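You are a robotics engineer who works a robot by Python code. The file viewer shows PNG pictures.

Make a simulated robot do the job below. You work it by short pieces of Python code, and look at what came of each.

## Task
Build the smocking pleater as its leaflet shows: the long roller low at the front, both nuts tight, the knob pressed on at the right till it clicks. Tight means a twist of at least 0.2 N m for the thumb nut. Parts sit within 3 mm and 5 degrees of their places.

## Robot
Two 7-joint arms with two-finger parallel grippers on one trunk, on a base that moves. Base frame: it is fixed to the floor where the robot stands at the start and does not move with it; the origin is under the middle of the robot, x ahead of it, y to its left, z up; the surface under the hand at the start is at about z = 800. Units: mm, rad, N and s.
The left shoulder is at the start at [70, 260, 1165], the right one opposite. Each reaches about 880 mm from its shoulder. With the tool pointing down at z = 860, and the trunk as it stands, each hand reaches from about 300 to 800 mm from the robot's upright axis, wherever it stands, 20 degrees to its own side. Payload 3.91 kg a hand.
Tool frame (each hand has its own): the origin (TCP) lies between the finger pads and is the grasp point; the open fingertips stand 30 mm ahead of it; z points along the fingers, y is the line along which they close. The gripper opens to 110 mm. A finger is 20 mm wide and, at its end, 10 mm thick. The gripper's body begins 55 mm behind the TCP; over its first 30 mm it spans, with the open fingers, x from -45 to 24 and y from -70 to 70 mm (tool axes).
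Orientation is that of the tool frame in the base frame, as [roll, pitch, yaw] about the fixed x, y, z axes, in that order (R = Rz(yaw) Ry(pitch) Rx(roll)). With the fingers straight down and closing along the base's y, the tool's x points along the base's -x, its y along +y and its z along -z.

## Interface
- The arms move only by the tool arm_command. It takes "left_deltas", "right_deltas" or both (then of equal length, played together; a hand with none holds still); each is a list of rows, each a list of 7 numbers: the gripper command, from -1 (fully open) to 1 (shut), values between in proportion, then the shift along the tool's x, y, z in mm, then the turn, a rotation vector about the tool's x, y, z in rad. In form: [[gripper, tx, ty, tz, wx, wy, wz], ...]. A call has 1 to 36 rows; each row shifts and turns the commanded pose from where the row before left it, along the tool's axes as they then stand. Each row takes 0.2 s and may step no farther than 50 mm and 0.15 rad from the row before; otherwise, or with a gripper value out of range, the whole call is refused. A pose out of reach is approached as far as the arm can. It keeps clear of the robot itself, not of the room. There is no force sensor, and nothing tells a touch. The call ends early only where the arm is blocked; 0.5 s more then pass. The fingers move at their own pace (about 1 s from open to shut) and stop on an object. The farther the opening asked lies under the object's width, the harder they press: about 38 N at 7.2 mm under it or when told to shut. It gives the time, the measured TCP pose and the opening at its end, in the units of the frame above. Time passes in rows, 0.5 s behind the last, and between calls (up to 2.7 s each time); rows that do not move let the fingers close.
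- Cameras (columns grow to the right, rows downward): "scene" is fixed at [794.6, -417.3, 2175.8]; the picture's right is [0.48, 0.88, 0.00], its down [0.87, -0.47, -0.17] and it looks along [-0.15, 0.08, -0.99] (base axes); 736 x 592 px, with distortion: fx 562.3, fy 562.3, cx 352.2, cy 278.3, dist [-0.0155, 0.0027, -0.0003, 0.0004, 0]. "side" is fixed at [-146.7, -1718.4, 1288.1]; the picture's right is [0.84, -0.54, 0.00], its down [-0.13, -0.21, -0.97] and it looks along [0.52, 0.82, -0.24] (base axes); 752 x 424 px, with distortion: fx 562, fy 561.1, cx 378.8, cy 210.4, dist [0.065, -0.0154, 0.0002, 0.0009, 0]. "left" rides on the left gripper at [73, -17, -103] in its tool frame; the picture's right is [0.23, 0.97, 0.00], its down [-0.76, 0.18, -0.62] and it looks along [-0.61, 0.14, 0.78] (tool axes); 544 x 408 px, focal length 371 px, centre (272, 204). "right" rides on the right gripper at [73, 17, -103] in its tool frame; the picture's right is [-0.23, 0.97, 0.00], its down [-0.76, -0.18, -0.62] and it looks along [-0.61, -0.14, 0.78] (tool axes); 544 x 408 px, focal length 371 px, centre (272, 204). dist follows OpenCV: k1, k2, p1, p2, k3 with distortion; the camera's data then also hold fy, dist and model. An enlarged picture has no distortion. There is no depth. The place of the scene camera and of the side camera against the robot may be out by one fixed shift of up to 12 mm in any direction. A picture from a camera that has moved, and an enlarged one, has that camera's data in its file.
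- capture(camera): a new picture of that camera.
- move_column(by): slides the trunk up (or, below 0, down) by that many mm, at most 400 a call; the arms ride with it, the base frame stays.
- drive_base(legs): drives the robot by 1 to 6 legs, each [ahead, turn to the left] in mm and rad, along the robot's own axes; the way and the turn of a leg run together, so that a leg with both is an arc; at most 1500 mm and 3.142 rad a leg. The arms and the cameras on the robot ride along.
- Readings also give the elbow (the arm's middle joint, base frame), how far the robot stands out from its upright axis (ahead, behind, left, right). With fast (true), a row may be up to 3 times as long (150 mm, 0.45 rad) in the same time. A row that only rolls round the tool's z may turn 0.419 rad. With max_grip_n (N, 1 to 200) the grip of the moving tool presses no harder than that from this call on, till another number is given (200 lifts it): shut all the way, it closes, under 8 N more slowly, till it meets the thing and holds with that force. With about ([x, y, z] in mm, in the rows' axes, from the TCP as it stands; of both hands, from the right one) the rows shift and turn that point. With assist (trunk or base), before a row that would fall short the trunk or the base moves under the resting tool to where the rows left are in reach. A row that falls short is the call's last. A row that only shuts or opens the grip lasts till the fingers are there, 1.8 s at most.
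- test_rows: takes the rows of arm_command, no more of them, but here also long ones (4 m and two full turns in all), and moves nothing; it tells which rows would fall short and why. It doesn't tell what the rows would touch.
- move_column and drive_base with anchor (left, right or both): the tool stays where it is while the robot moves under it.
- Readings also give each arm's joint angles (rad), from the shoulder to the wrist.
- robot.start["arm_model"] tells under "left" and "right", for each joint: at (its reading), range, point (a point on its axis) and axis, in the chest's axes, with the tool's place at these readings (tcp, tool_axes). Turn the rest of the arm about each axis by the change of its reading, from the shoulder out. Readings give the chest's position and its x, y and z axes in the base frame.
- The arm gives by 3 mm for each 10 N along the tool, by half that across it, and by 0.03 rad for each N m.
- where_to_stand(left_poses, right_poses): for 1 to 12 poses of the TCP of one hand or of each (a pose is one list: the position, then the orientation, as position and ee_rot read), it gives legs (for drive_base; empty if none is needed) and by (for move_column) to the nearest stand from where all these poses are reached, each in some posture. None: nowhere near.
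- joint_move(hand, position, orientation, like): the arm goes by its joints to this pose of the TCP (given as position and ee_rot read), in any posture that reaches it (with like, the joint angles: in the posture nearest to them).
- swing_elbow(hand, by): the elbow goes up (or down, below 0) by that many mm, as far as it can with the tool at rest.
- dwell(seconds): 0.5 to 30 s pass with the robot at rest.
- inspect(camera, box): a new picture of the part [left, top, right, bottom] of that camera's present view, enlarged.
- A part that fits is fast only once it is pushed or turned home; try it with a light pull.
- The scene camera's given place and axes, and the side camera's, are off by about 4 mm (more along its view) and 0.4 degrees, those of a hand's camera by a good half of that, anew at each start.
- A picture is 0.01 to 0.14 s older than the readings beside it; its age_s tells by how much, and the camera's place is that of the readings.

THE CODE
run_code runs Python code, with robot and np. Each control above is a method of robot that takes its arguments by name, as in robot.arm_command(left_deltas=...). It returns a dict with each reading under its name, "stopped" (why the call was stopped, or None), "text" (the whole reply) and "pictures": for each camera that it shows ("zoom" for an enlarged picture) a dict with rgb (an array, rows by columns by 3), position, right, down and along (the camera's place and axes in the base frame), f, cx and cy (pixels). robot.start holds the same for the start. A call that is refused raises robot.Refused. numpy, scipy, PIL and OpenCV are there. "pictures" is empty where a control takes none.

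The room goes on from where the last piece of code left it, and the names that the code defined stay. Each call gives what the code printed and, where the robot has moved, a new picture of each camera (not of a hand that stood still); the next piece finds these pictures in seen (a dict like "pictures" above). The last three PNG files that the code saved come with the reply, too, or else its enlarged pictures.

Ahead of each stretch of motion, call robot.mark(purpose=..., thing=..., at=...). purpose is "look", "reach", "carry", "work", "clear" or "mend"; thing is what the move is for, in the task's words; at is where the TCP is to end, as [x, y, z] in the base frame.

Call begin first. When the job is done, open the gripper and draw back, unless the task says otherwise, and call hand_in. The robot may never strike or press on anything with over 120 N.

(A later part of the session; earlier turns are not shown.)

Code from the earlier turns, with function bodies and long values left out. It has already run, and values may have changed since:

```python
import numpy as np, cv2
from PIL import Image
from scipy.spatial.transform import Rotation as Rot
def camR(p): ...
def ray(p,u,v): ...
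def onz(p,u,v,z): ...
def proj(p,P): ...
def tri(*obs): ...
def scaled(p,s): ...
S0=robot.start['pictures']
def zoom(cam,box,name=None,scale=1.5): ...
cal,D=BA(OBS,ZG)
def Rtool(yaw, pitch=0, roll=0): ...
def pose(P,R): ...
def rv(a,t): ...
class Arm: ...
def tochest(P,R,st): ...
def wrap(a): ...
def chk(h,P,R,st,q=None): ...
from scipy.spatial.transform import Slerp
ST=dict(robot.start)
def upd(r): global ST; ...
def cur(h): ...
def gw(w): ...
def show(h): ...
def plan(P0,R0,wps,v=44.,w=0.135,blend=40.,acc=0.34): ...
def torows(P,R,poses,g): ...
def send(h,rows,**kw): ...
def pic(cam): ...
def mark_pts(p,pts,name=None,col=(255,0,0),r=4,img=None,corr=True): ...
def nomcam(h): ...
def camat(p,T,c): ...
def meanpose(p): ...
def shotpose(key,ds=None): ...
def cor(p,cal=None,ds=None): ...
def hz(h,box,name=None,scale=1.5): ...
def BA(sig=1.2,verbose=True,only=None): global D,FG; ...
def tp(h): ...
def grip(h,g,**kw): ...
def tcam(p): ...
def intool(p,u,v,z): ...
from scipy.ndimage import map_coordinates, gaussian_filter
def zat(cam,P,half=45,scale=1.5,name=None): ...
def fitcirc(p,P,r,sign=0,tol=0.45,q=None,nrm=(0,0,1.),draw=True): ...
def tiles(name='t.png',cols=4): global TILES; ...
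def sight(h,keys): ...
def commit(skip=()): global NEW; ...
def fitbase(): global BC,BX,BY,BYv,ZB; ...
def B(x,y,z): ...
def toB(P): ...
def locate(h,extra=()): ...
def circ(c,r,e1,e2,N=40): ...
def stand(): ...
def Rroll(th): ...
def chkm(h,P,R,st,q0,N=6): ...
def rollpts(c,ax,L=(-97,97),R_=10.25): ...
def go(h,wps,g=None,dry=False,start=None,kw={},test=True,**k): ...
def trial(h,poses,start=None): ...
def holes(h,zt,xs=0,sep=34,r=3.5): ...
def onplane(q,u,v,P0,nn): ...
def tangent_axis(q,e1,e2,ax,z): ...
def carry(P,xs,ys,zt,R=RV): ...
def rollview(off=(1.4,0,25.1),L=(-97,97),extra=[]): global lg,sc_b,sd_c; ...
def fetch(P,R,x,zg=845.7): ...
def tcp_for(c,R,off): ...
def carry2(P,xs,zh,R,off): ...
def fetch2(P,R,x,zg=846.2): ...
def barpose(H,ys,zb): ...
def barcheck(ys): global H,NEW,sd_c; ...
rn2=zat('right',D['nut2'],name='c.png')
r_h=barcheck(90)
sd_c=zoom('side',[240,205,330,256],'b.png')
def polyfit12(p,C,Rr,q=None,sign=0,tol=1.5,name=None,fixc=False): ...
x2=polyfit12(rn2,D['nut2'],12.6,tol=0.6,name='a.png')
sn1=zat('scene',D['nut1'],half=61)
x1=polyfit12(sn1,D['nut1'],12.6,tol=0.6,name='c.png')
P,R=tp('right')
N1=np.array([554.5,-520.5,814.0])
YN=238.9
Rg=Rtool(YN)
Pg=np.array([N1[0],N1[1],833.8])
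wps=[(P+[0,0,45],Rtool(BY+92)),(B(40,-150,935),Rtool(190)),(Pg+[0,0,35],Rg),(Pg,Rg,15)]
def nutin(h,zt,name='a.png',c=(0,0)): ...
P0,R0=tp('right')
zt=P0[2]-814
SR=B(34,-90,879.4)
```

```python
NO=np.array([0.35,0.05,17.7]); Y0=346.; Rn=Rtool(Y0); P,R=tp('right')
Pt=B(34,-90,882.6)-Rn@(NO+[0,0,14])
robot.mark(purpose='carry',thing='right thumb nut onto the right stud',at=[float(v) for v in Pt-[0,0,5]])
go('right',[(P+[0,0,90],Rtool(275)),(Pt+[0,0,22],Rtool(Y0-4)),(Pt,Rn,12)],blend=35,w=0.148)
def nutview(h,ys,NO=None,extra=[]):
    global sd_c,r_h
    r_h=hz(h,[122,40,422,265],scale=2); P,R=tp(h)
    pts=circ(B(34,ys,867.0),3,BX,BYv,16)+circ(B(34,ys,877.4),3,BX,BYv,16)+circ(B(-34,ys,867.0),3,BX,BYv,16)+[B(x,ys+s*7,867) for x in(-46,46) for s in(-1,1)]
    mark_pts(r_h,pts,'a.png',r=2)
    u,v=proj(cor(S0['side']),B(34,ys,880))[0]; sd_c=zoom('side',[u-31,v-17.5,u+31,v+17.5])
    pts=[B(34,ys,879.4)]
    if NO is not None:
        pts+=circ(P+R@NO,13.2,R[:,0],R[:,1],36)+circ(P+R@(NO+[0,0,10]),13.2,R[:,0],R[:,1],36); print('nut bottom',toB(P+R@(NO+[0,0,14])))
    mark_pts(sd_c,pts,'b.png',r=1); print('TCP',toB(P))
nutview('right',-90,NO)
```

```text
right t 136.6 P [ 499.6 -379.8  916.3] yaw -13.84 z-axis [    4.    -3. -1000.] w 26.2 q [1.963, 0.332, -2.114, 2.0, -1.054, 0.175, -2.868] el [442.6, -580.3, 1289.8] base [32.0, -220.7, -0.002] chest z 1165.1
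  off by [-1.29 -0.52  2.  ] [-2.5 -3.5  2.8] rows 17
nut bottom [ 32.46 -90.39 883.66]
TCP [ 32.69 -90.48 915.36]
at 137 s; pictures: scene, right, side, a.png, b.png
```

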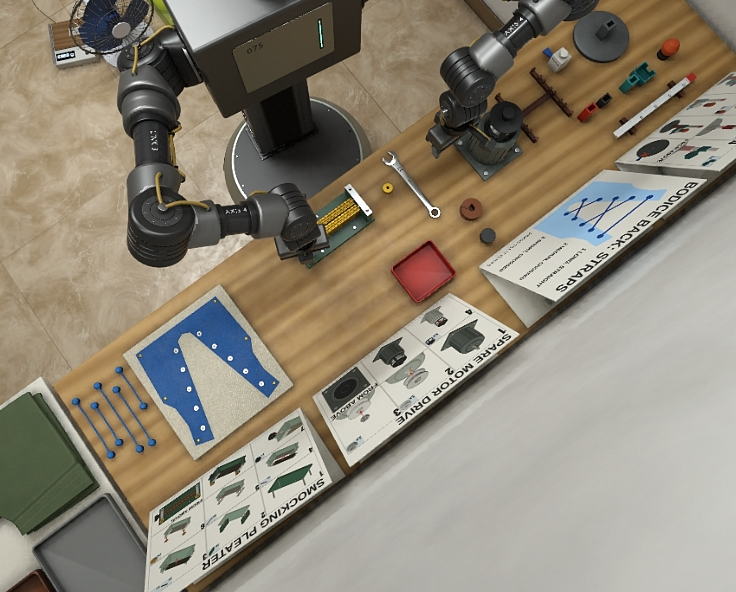

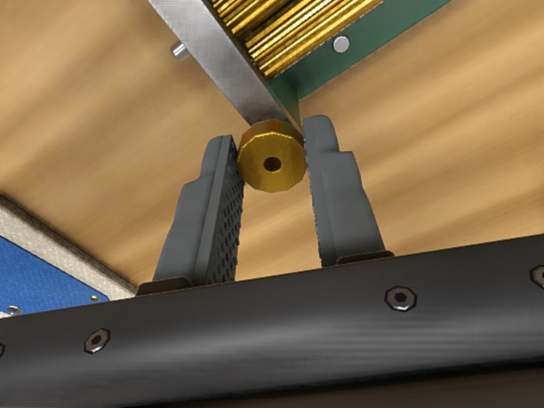

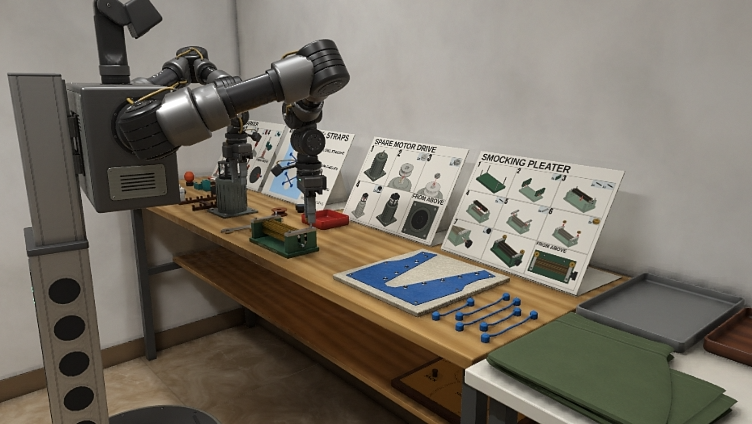

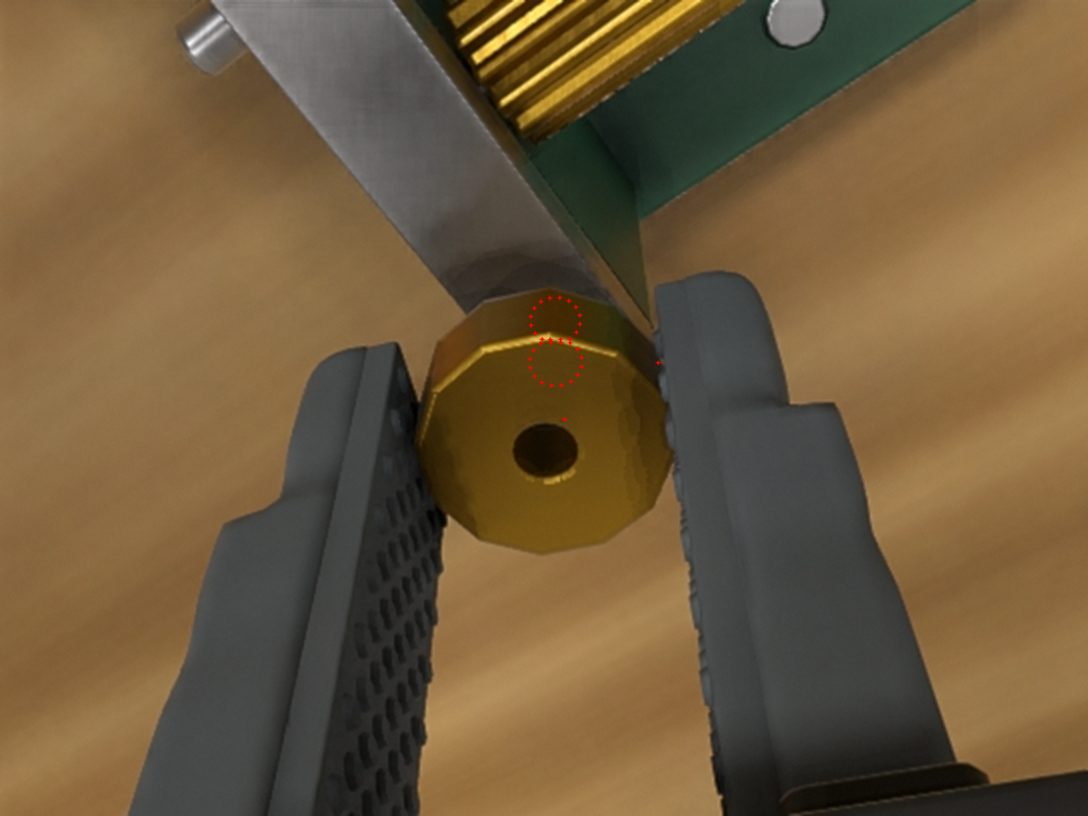

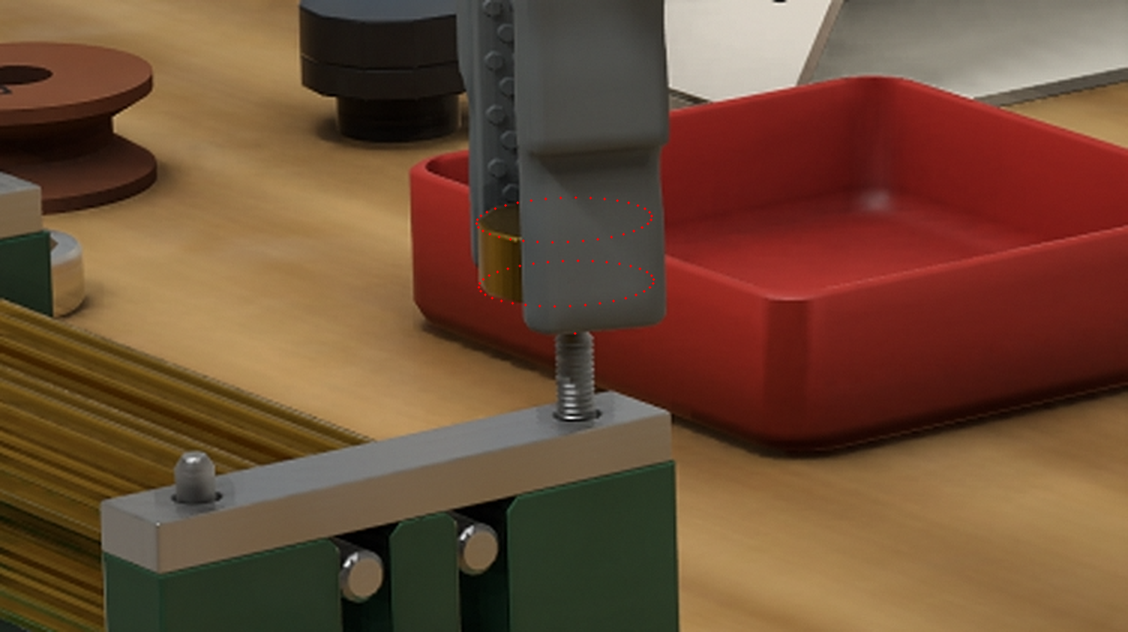

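```python
NEW=[]; sight('right',['sR']); P,R=locate('right'); TILES=[]; commit(); print(toB(P+R@(NO+[0,0,14])))
Rm=Slerp([0,1],Rot.from_matrix([R,Rn]))(0.5).as_matrix(); c=NO+[0,0,14]
go('right',[(B(34,-90,881.5)-Rm@c,Rm),(B(34,-90,875.5)-Rm@c,Rm)],v=4,blend=1)
sight('right',['sR']); P,R=locate('right'); TILES=[]; commit()
nutview('right',-90,NO); C,x,p=nutin('right',17.7,name='c.png')
```

```text
right sR shift [-0.05 -0.25  0.  ] r 3.92
shot fix [ 0.04  0.23  0.02  0.1  -0.02 -0.01] res 0.15000000000000002
[ 32.53 -90.16 883.68]
right t 137.6 P [ 501.7 -379.8  907.7] yaw -13.90 z-axis [    1.    -1. -1000.] w 26.2 q [1.946, 0.328, -2.119, 1.99, -1.051, 0.159, -2.873] el [443.8, -581.6, 1281.6] base [32.0, -220.7, -0.002] chest z 1165.0
  off by [ 0.86 -0.55  0.5 ] [0.2 0.6 0.2] rows 3
right sR shift [-0.36  0.67  0.  ] r 3.92
shot fix [ 0.32 -0.64  0.08 -0.19 -0.11 -0.04] res 0.15000000000000002
nut bottom [ 34.03 -90.23 875.91]
TCP [ 34.32 -90.34 907.61]
nut in tool: hole [ 0.21  0.1  17.7 ] 3.33 outline [-0.19  0.06 12.63  0.41] scaled [-1.87 -0.34 20.41]
at 138 s; pictures: scene, right, side, a.png, b.png, c.png
```

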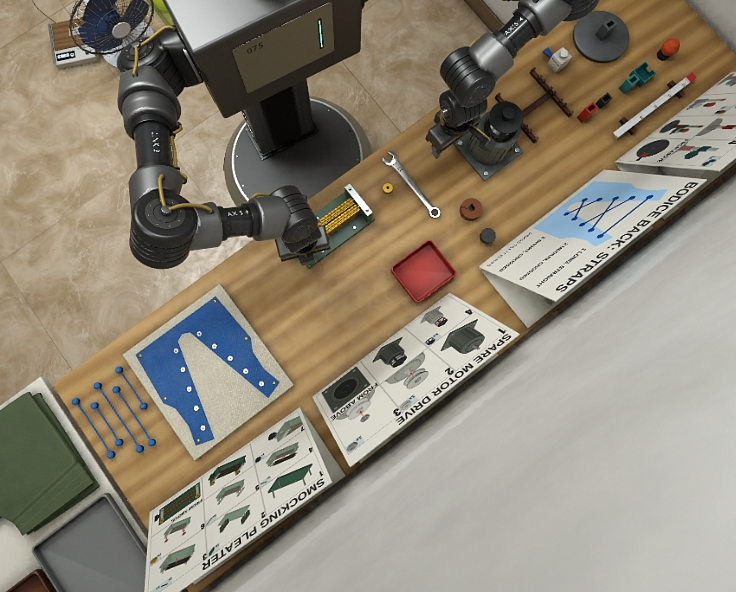

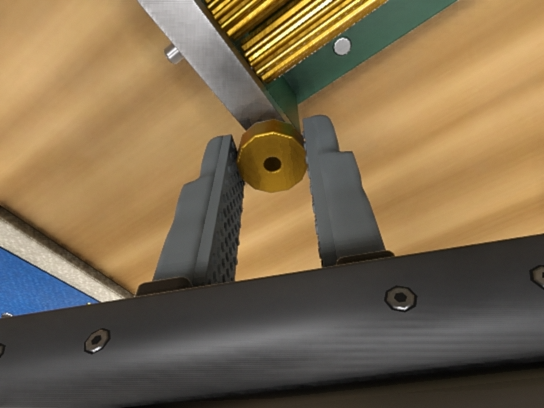

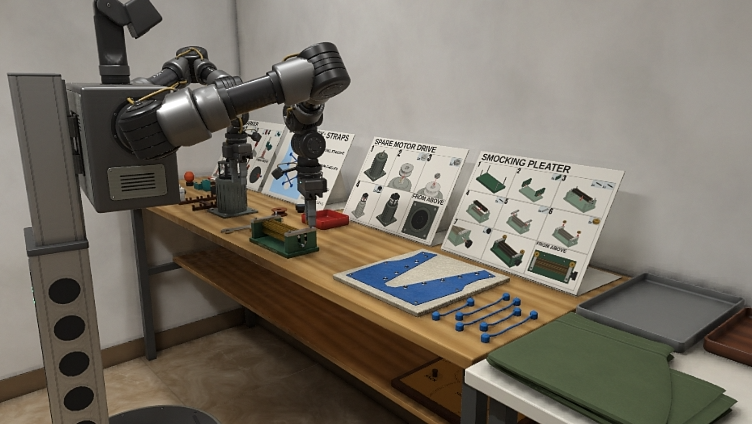

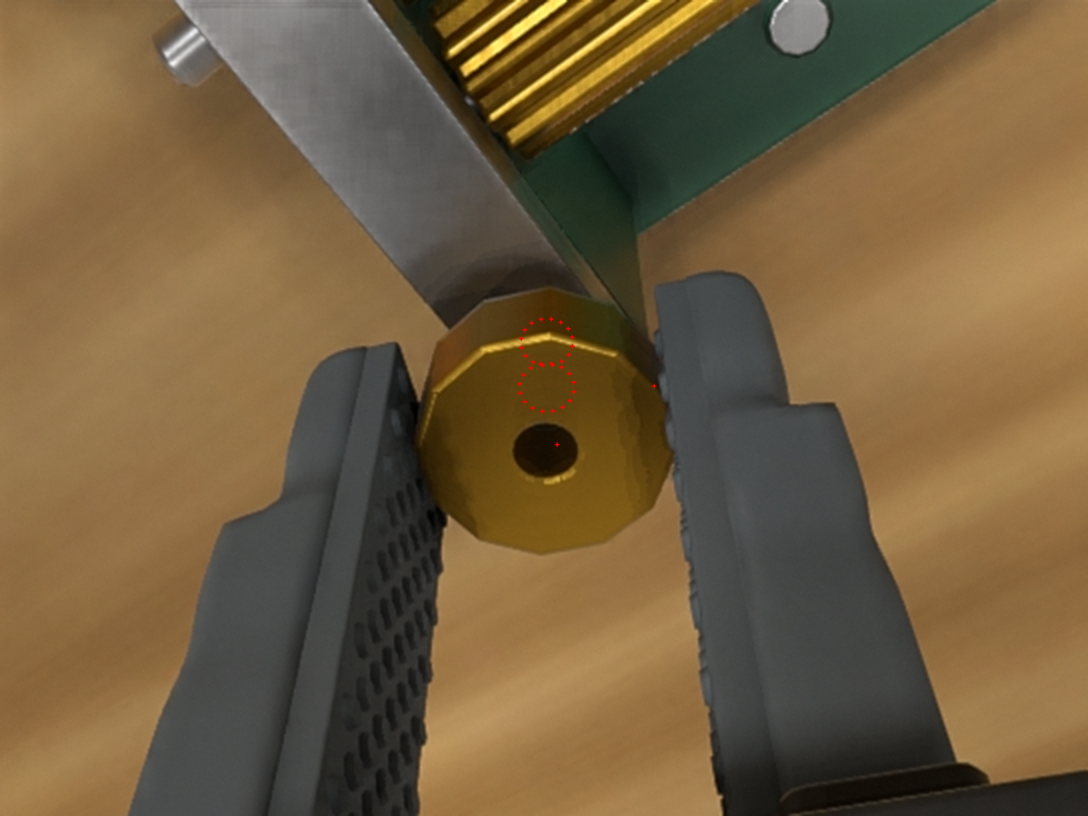

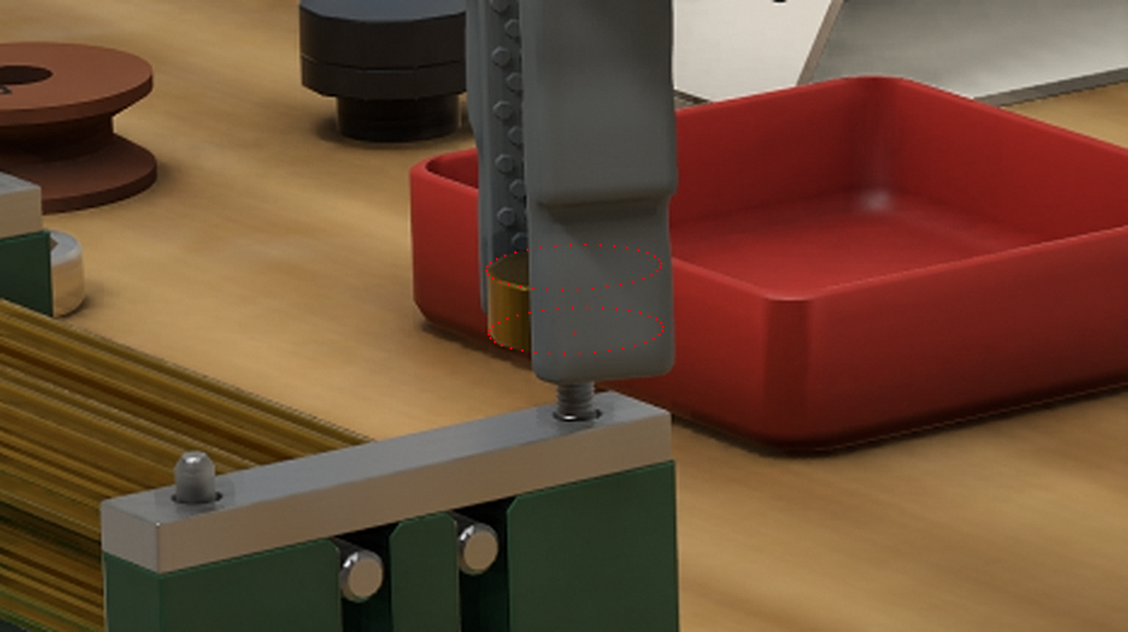

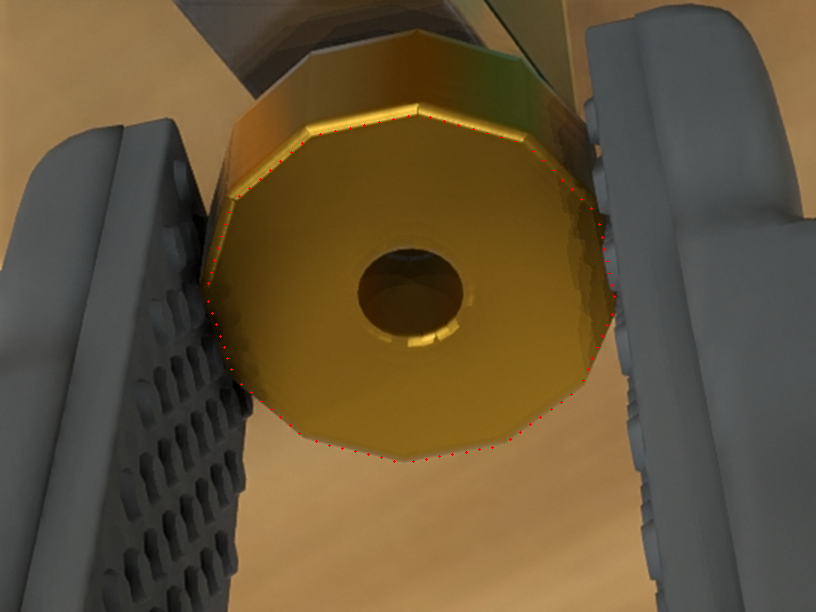

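```python
robot.mark(purpose='work',thing='right thumb nut',at=[float(v) for v in B(34,-90,898.7)])
def nutz(h,key):
    global NEW,TILES
    NEW=[]; 
    if key: sight(h,key)
    P,R=locate(h); TILES=[]; NEW=[]; return P,R
z0=tp('right')[0][2]
send('right',[[1,0,0,1.5,0,0,0],[1,0,0,1.5,0,0,0]]); show('right')
P,R=nutz('right',['sR']); print('sank',z0-P[2])
nutview('right',-90,NO)
```

```text
right t 138.5 P [ 501.5 -379.8  904.4] yaw -13.90 z-axis [    1.    -1. -1000.] w 26.2 q [1.939, 0.326, -2.122, 1.986, -1.049, 0.154, -2.875] el [447.6, -582.0, 1280.4] base [32.0, -220.7, -0.002] chest z 1165.0
right sR shift [-0.31  0.48  0.  ] r 3.92
shot fix [ 0.27 -0.46  0.08 -0.14 -0.1  -0.04] res 0.15000000000000002
sank 2.879160317608239
nut bottom [ 33.93 -90.14 873.03]
TCP [ 34.19 -90.28 904.73]
at 139 s; pictures: scene, side, a.png, b.png
```

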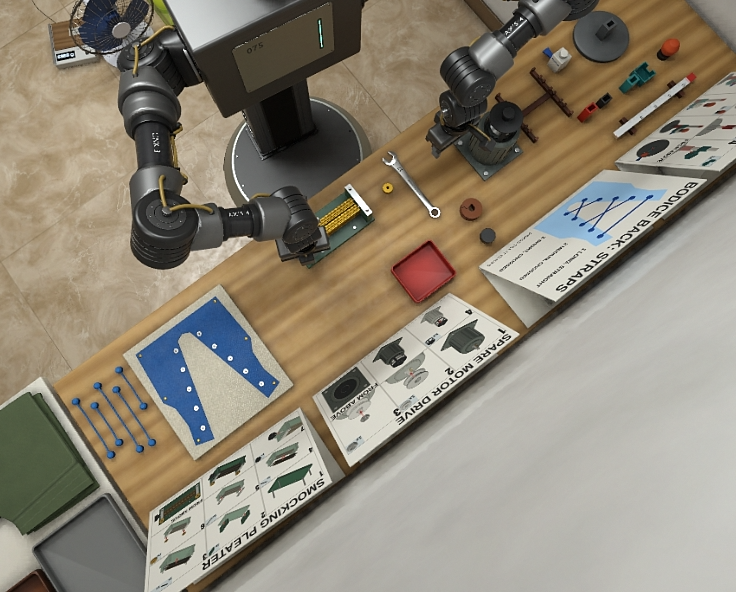

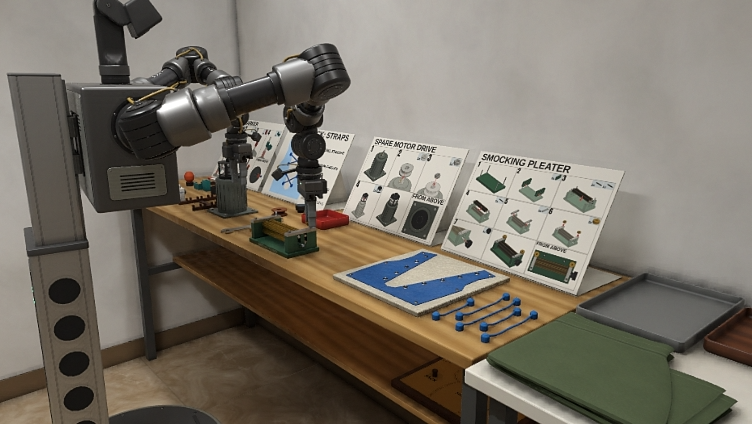

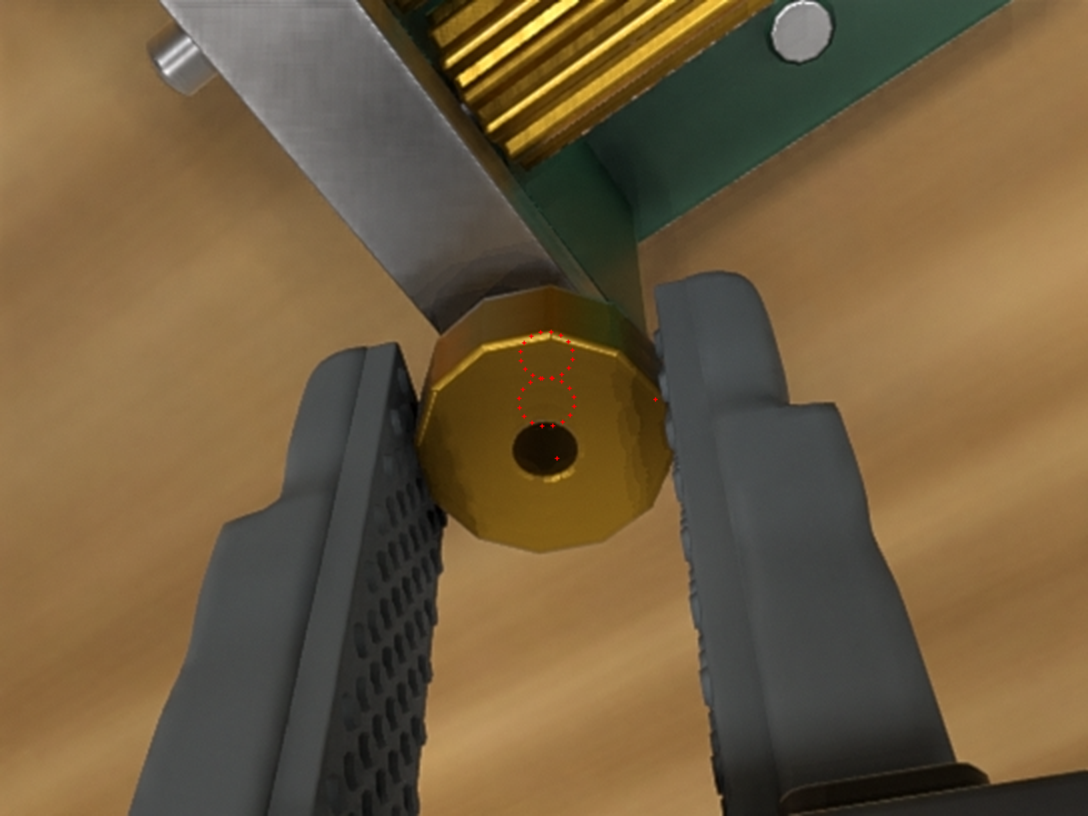

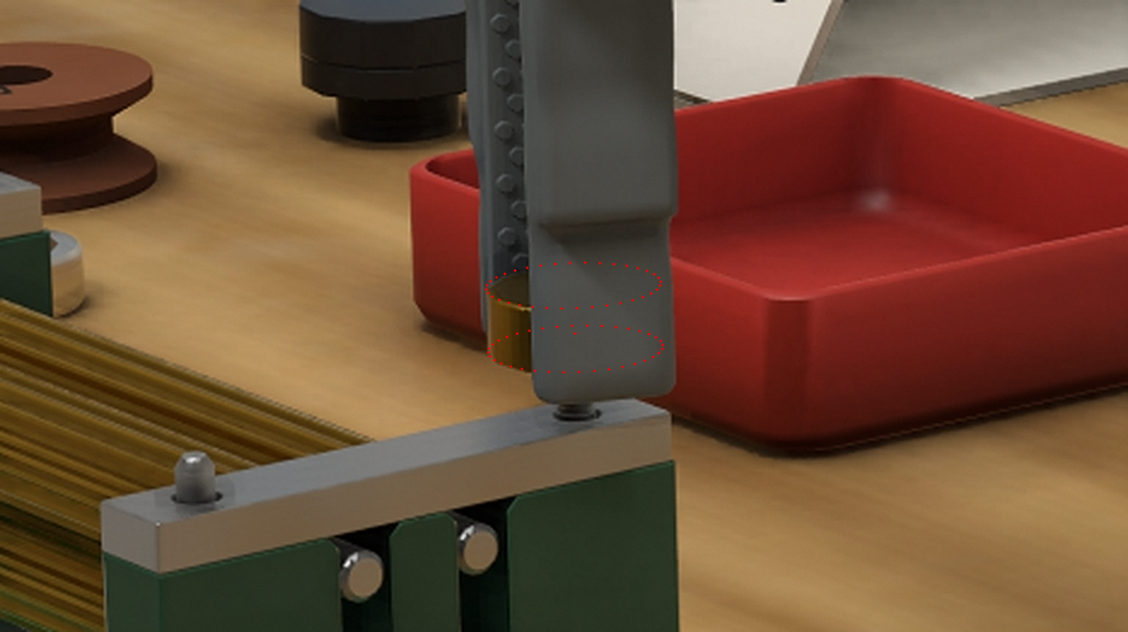

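```python
z0=tp('right')[0][2]
send('right',[[1,0,0,1.5,0,0,0],[1,0,0,1.5,0,0,0]]); show('right')
P,R=nutz('right',['sR']); print('sank',z0-P[2])
nutview('right',-90,NO)
```

```text
right t 139.2 P [ 500.9 -378.5  902.7] yaw -13.90 z-axis [    1.    -1. -1000.] w 26.2 q [1.934, 0.326, -2.122, 1.984, -1.047, 0.15, -2.875] el [445.6, -579.4, 1279.1] base [32.0, -220.7, -0.002] chest z 1164.6
right sR shift [0.31 0.54 0.  ] r 3.93
shot fix [-0.26 -0.51 -0.1  -0.18  0.09  0.04] res 0.30000000000000004
sank 1.1660100373911746
nut bottom [ 33.53 -90.03 871.86]
TCP [ 33.76 -90.16 903.56]
at 139 s; pictures: scene, side, a.png, b.png
```

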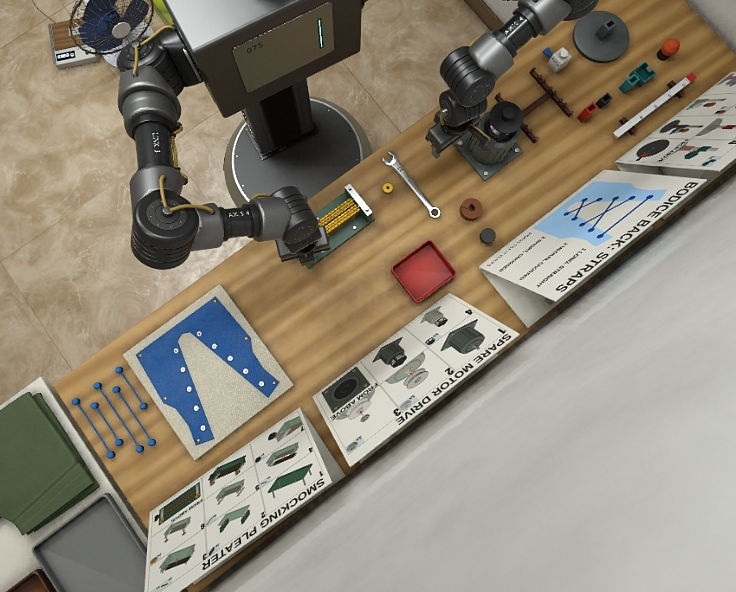

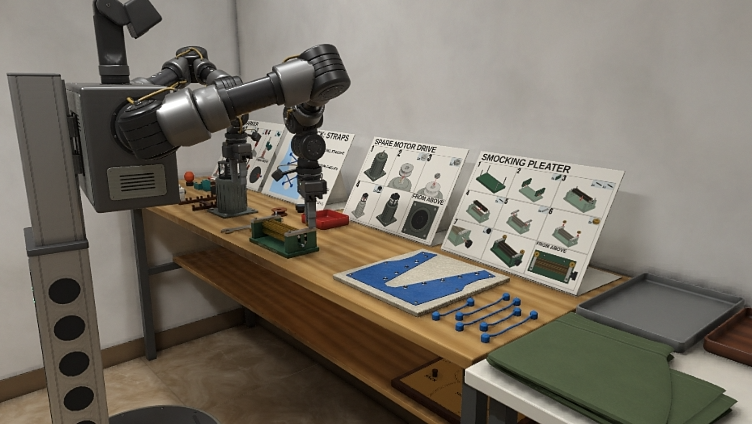

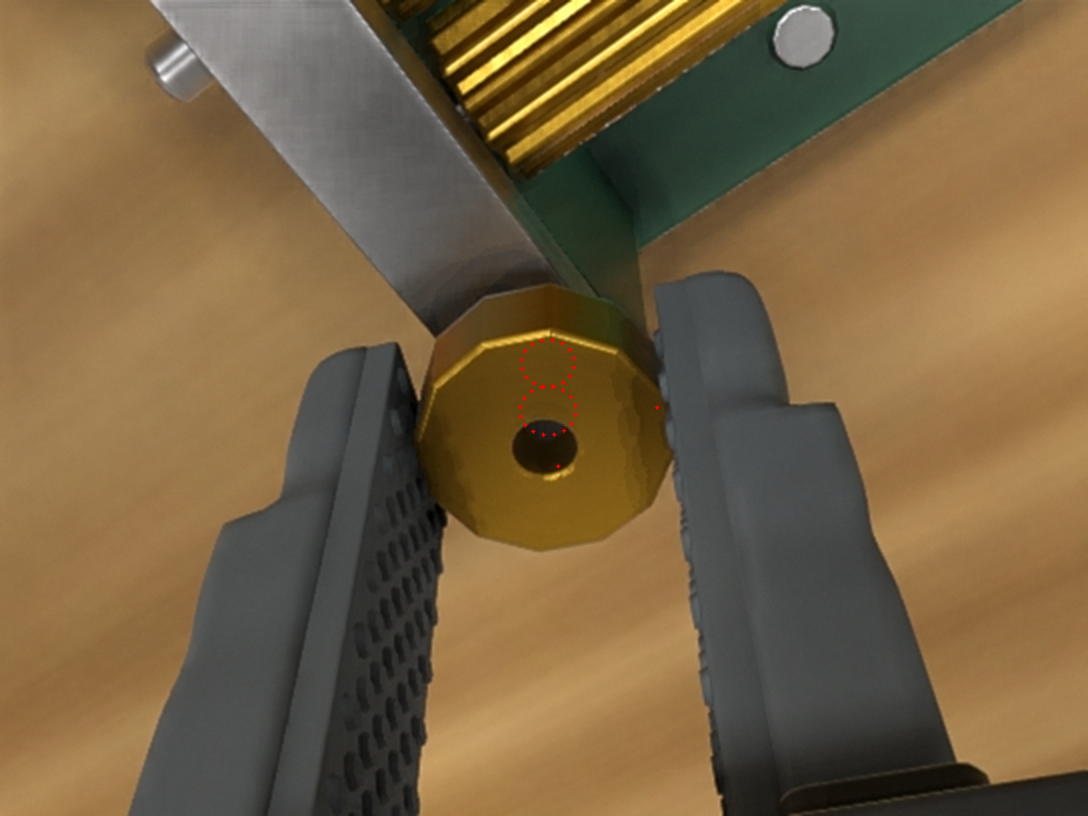

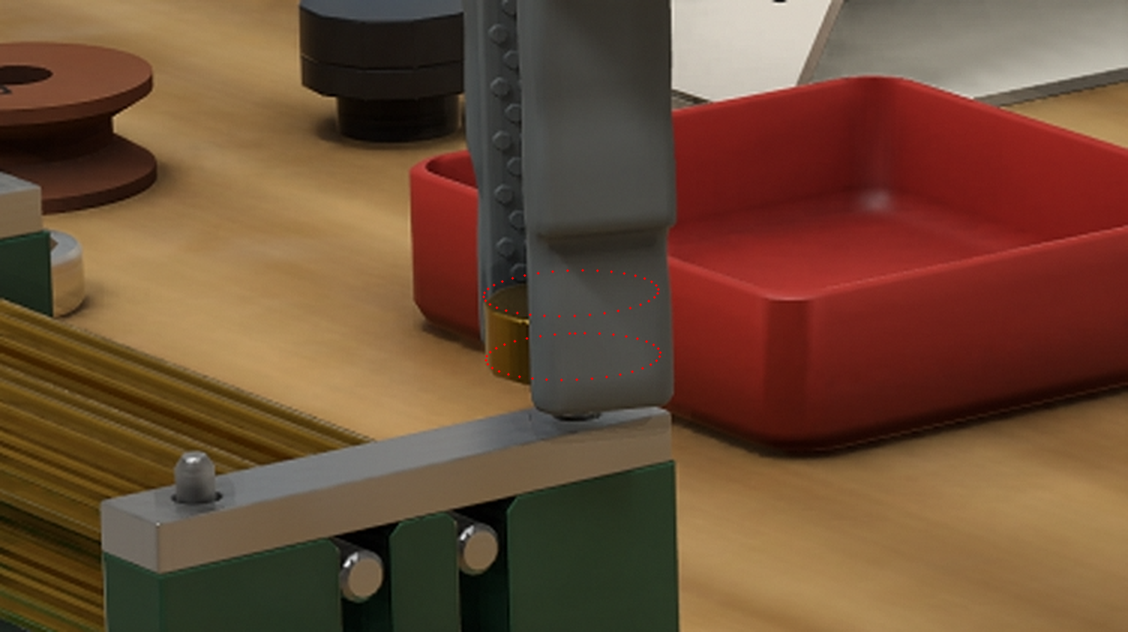

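```python
def rollrows(ang,g,vmax=0.36,acc=0.14):
    N=2
    while True:
        v=np.minimum(vmax,acc*np.minimum(np.arange(1,N+1),np.arange(N,0,-1)))
        if v.sum()>=abs(ang): break
        N+=1
    return [[float(g),0,0,0,0,0,float(a)] for a in v*ang/v.sum()]
def yawof(h):
    x=-cur(h)[1][:,0]; return np.degrees(np.arctan2(x[1],x[0]))
rows=rollrows(np.radians(330),1.0); t=robot.test_rows(right_deltas=rows)['text']; print(len(rows),t)
assert 'every row' in t
z0=tp('right')[0][2]; y0=yawof('right')
send('right',rows); show('right'); print('turned',(y0-yawof('right'))%360)
P,R=nutz('right',['sR']); print('sank',z0-P[2])
nutview('right',-90,NO); C,x,p=nutin('right',17.7,name='c.png')
```

```text
18 every row is in reach
right t 143.2 P [ 501.  -379.2  901.9] yaw 15.96 z-axis [   -0.    -3. -1000.] w 26.2 q [1.801, 0.379, -1.923, 1.965, -1.244, 0.096, 2.847] el [450.7, -599.5, 1239.8] base [32.0, -220.7, -0.002] chest z 1168.3
turned 330.13828155438034
right sR shift [0.25 0.54 0.  ] r 3.9
shot fix [-0.17 -0.47 -0.16 -0.18  0.06  0.03] res 0.15000000000000002
sank 1.3897545145654249
nut bottom [ 33.5  -89.99 870.47]
TCP [ 33.85 -89.97 902.17]
nut in tool: hole [ 0.5   0.11 17.7 ] 3.32 outline [ 0.26  0.07 12.49  0.49] scaled [-2.21 -0.51 21.7 ]
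at 143 s; pictures: scene, right, side, a.png, b.png, c.png
```

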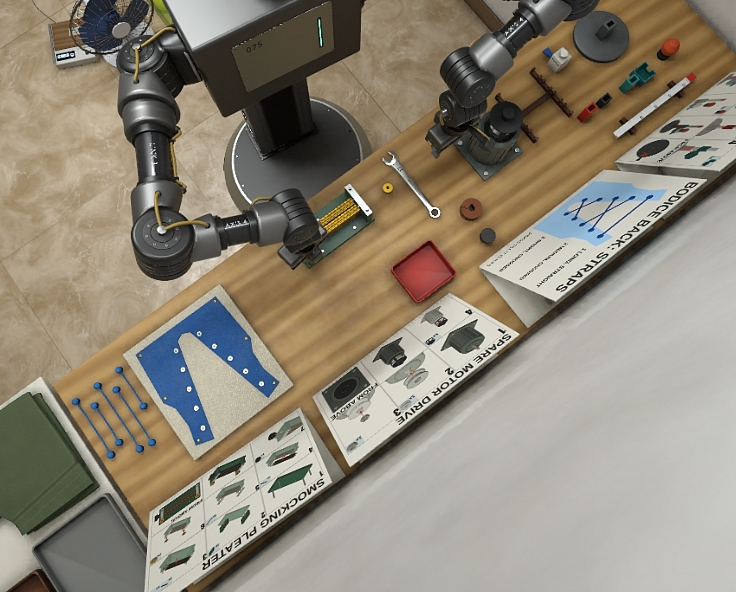

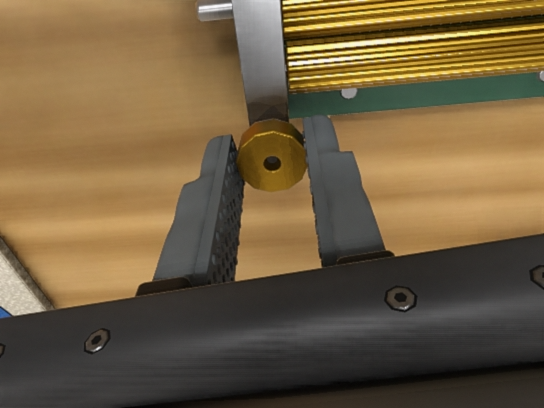

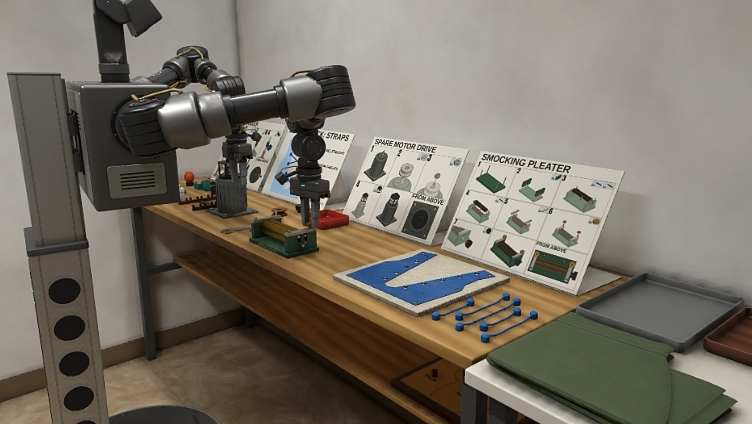

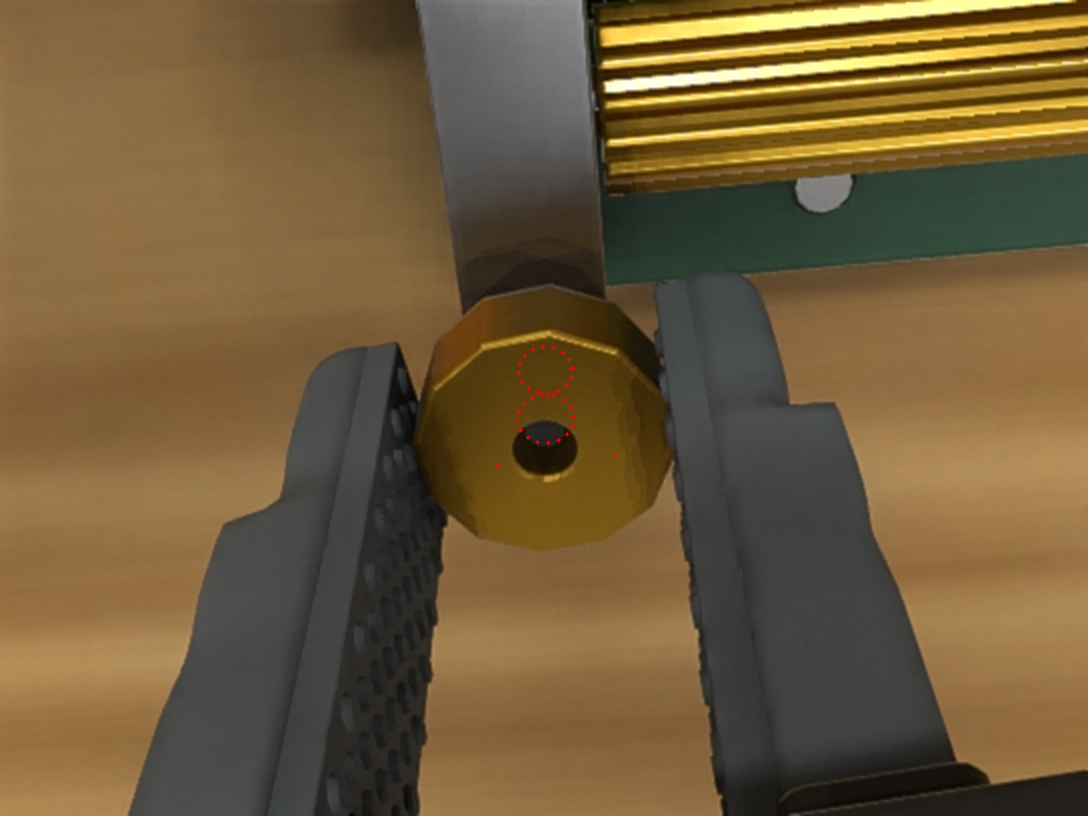

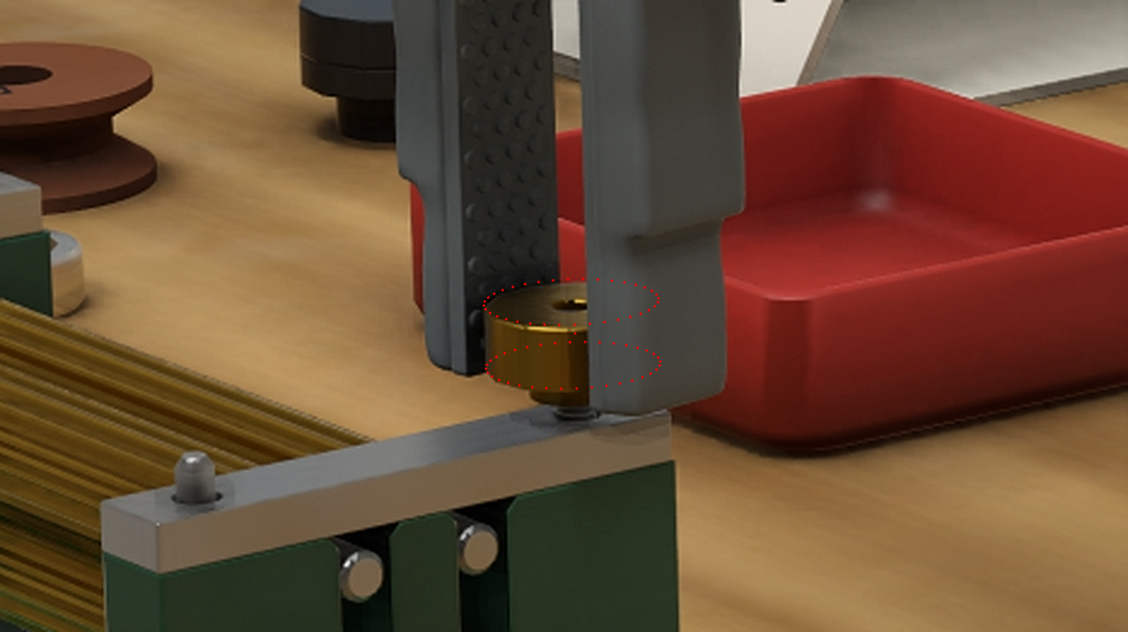

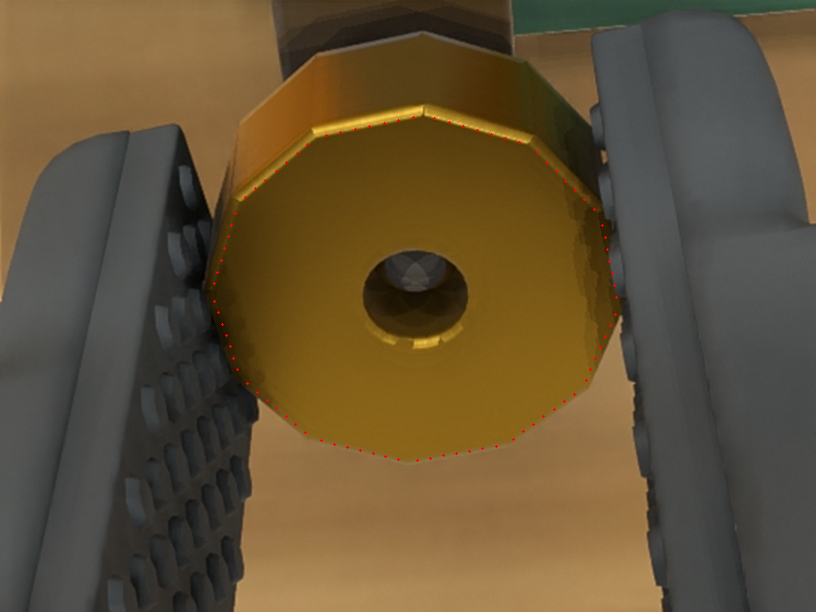

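```python
def sidez(p,u,v,ys):
    o,d=ray(cor(p),u,v); c=B(34,ys,0); t=((c-o)[:2]@d[:2])/(d[:2]@d[:2]); return (o+t*d)[2]
print('nut top',sidez(sd_c,574,305,-90))
GO=gw(36)
send('right',[[GO,0,0,0,0,0,0]]+rollrows(-np.radians(330),GO,vmax=0.41,acc=0.2)); show('right')
nutview('right',-90); C,x,p=nutin('right',17.7,name='c.png')
```

```text
nut top 883.8114843989788
right t 147.5 P [ 502.6 -380.8  901.9] yaw -13.73 z-axis [    0.     2. -1000.] w 36.1 q [1.99, 0.291, -2.227, 1.99, -0.937, 0.168, -2.864] el [442.2, -569.7, 1297.7] base [32.0, -220.7, -0.002] chest z 1165.6
TCP [ 34.9  -91.44 901.55]
nut in tool: hole [ 1.14  0.3  17.7 ] 3.34 outline [ 1.15  0.31 13.01  0.74] scaled [ 1.63  0.42 16.91]
at 148 s; pictures: scene, right, side, a.png, b.png, c.png
```

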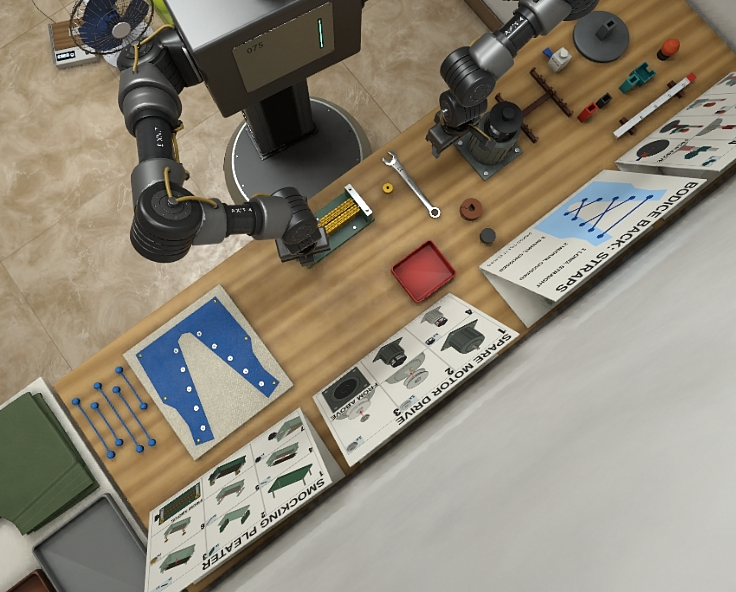

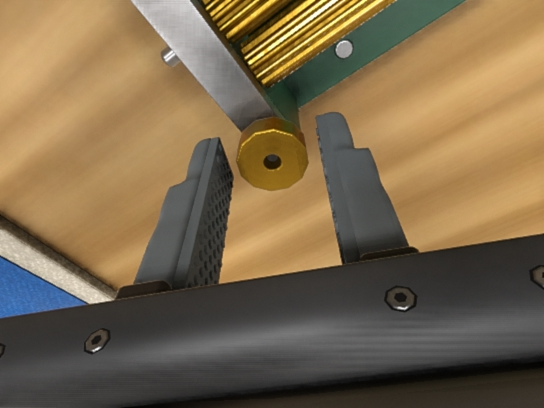

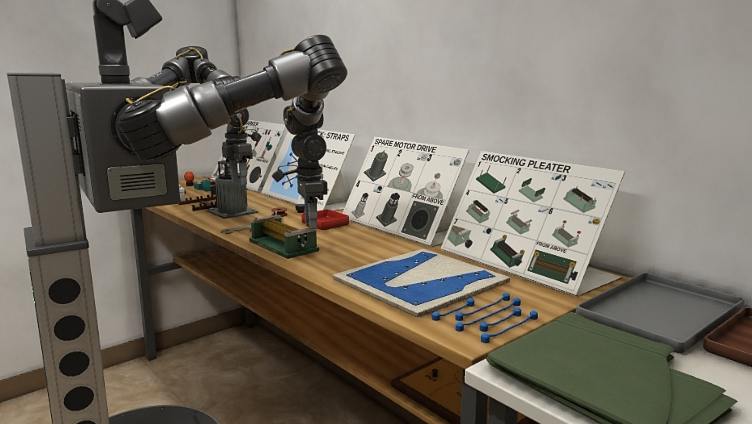

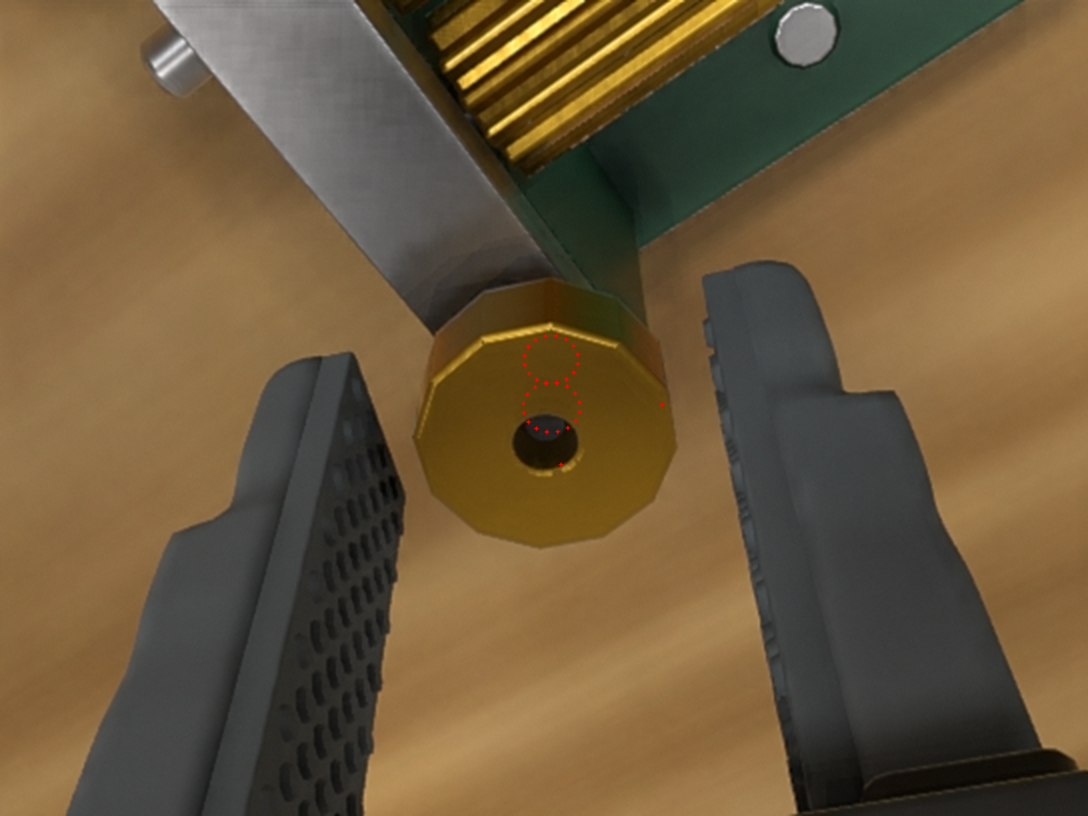

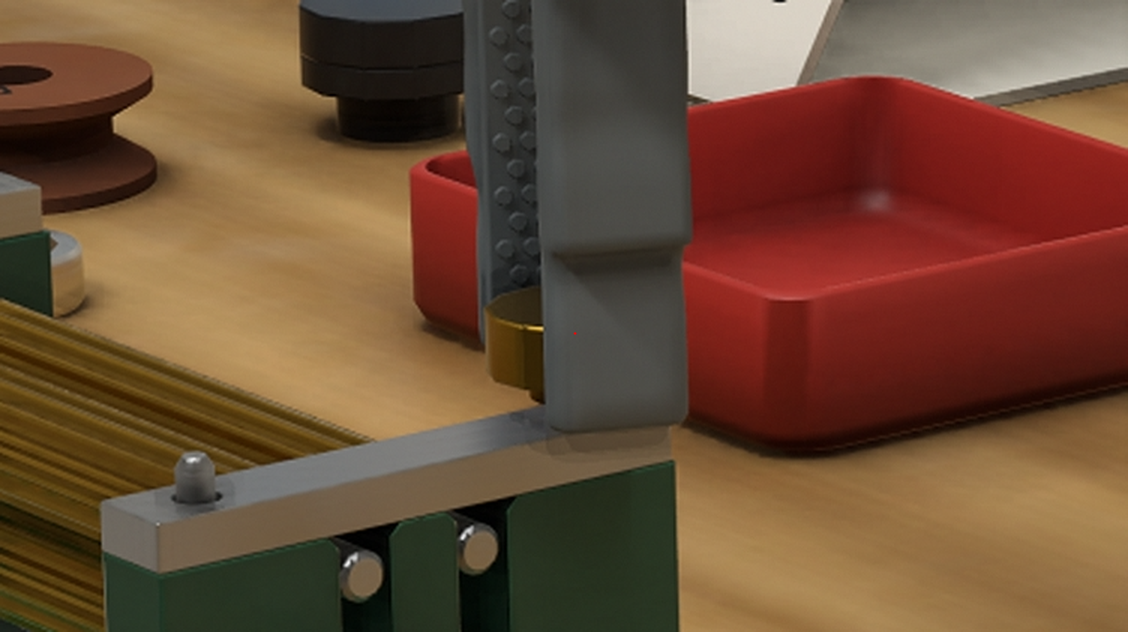

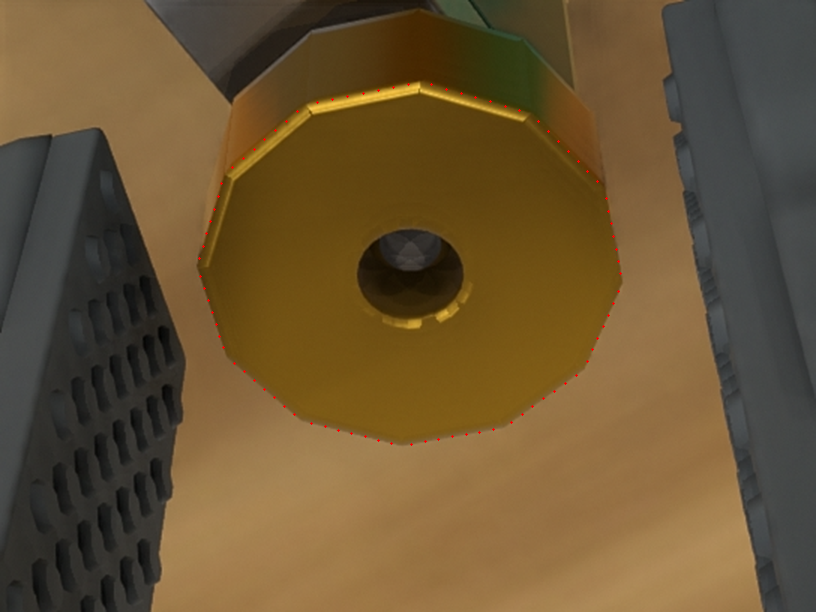

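```python
def stroke(h,dx=0,dy=0,dz=0,ang=330,vmax=0.36,**kw):
    rows=([[GO,dx,dy,dz,0,0,0]] if (dx or dy or dz) else [])+[[1.,0,0,0,0,0,0]]+rollrows(np.radians(ang),1.0,vmax=vmax)
    y0=yawof(h); r=send(h,rows,**kw); show(h); print('turned',(y0-yawof(h))%360); return r
stroke('right',0.8,0.2)
nutview('right',-90); C,x,p=nutin('right',17.7,name='c.png')
```

```text
right t 152.3 P [ 500.7 -378.3  901. ] yaw 15.96 z-axis [   -3.    -0. -1000.] w 24.2 q [1.817, 0.375, -1.948, 1.967, -1.222, 0.105, 2.85] el [452.5, -596.0, 1245.0] base [31.9, -220.7, -0.002] chest z 1165.6
turned 330.3101688929196
TCP [ 33.95 -89.38 900.85]
nut in tool: hole [ 0.2   0.12 17.7 ] 3.33 outline [-0.04  0.08 12.5   7.24] scaled [-2.5  -0.5  21.66]
at 152 s; pictures: scene, right, side, a.png, b.png, c.png
```

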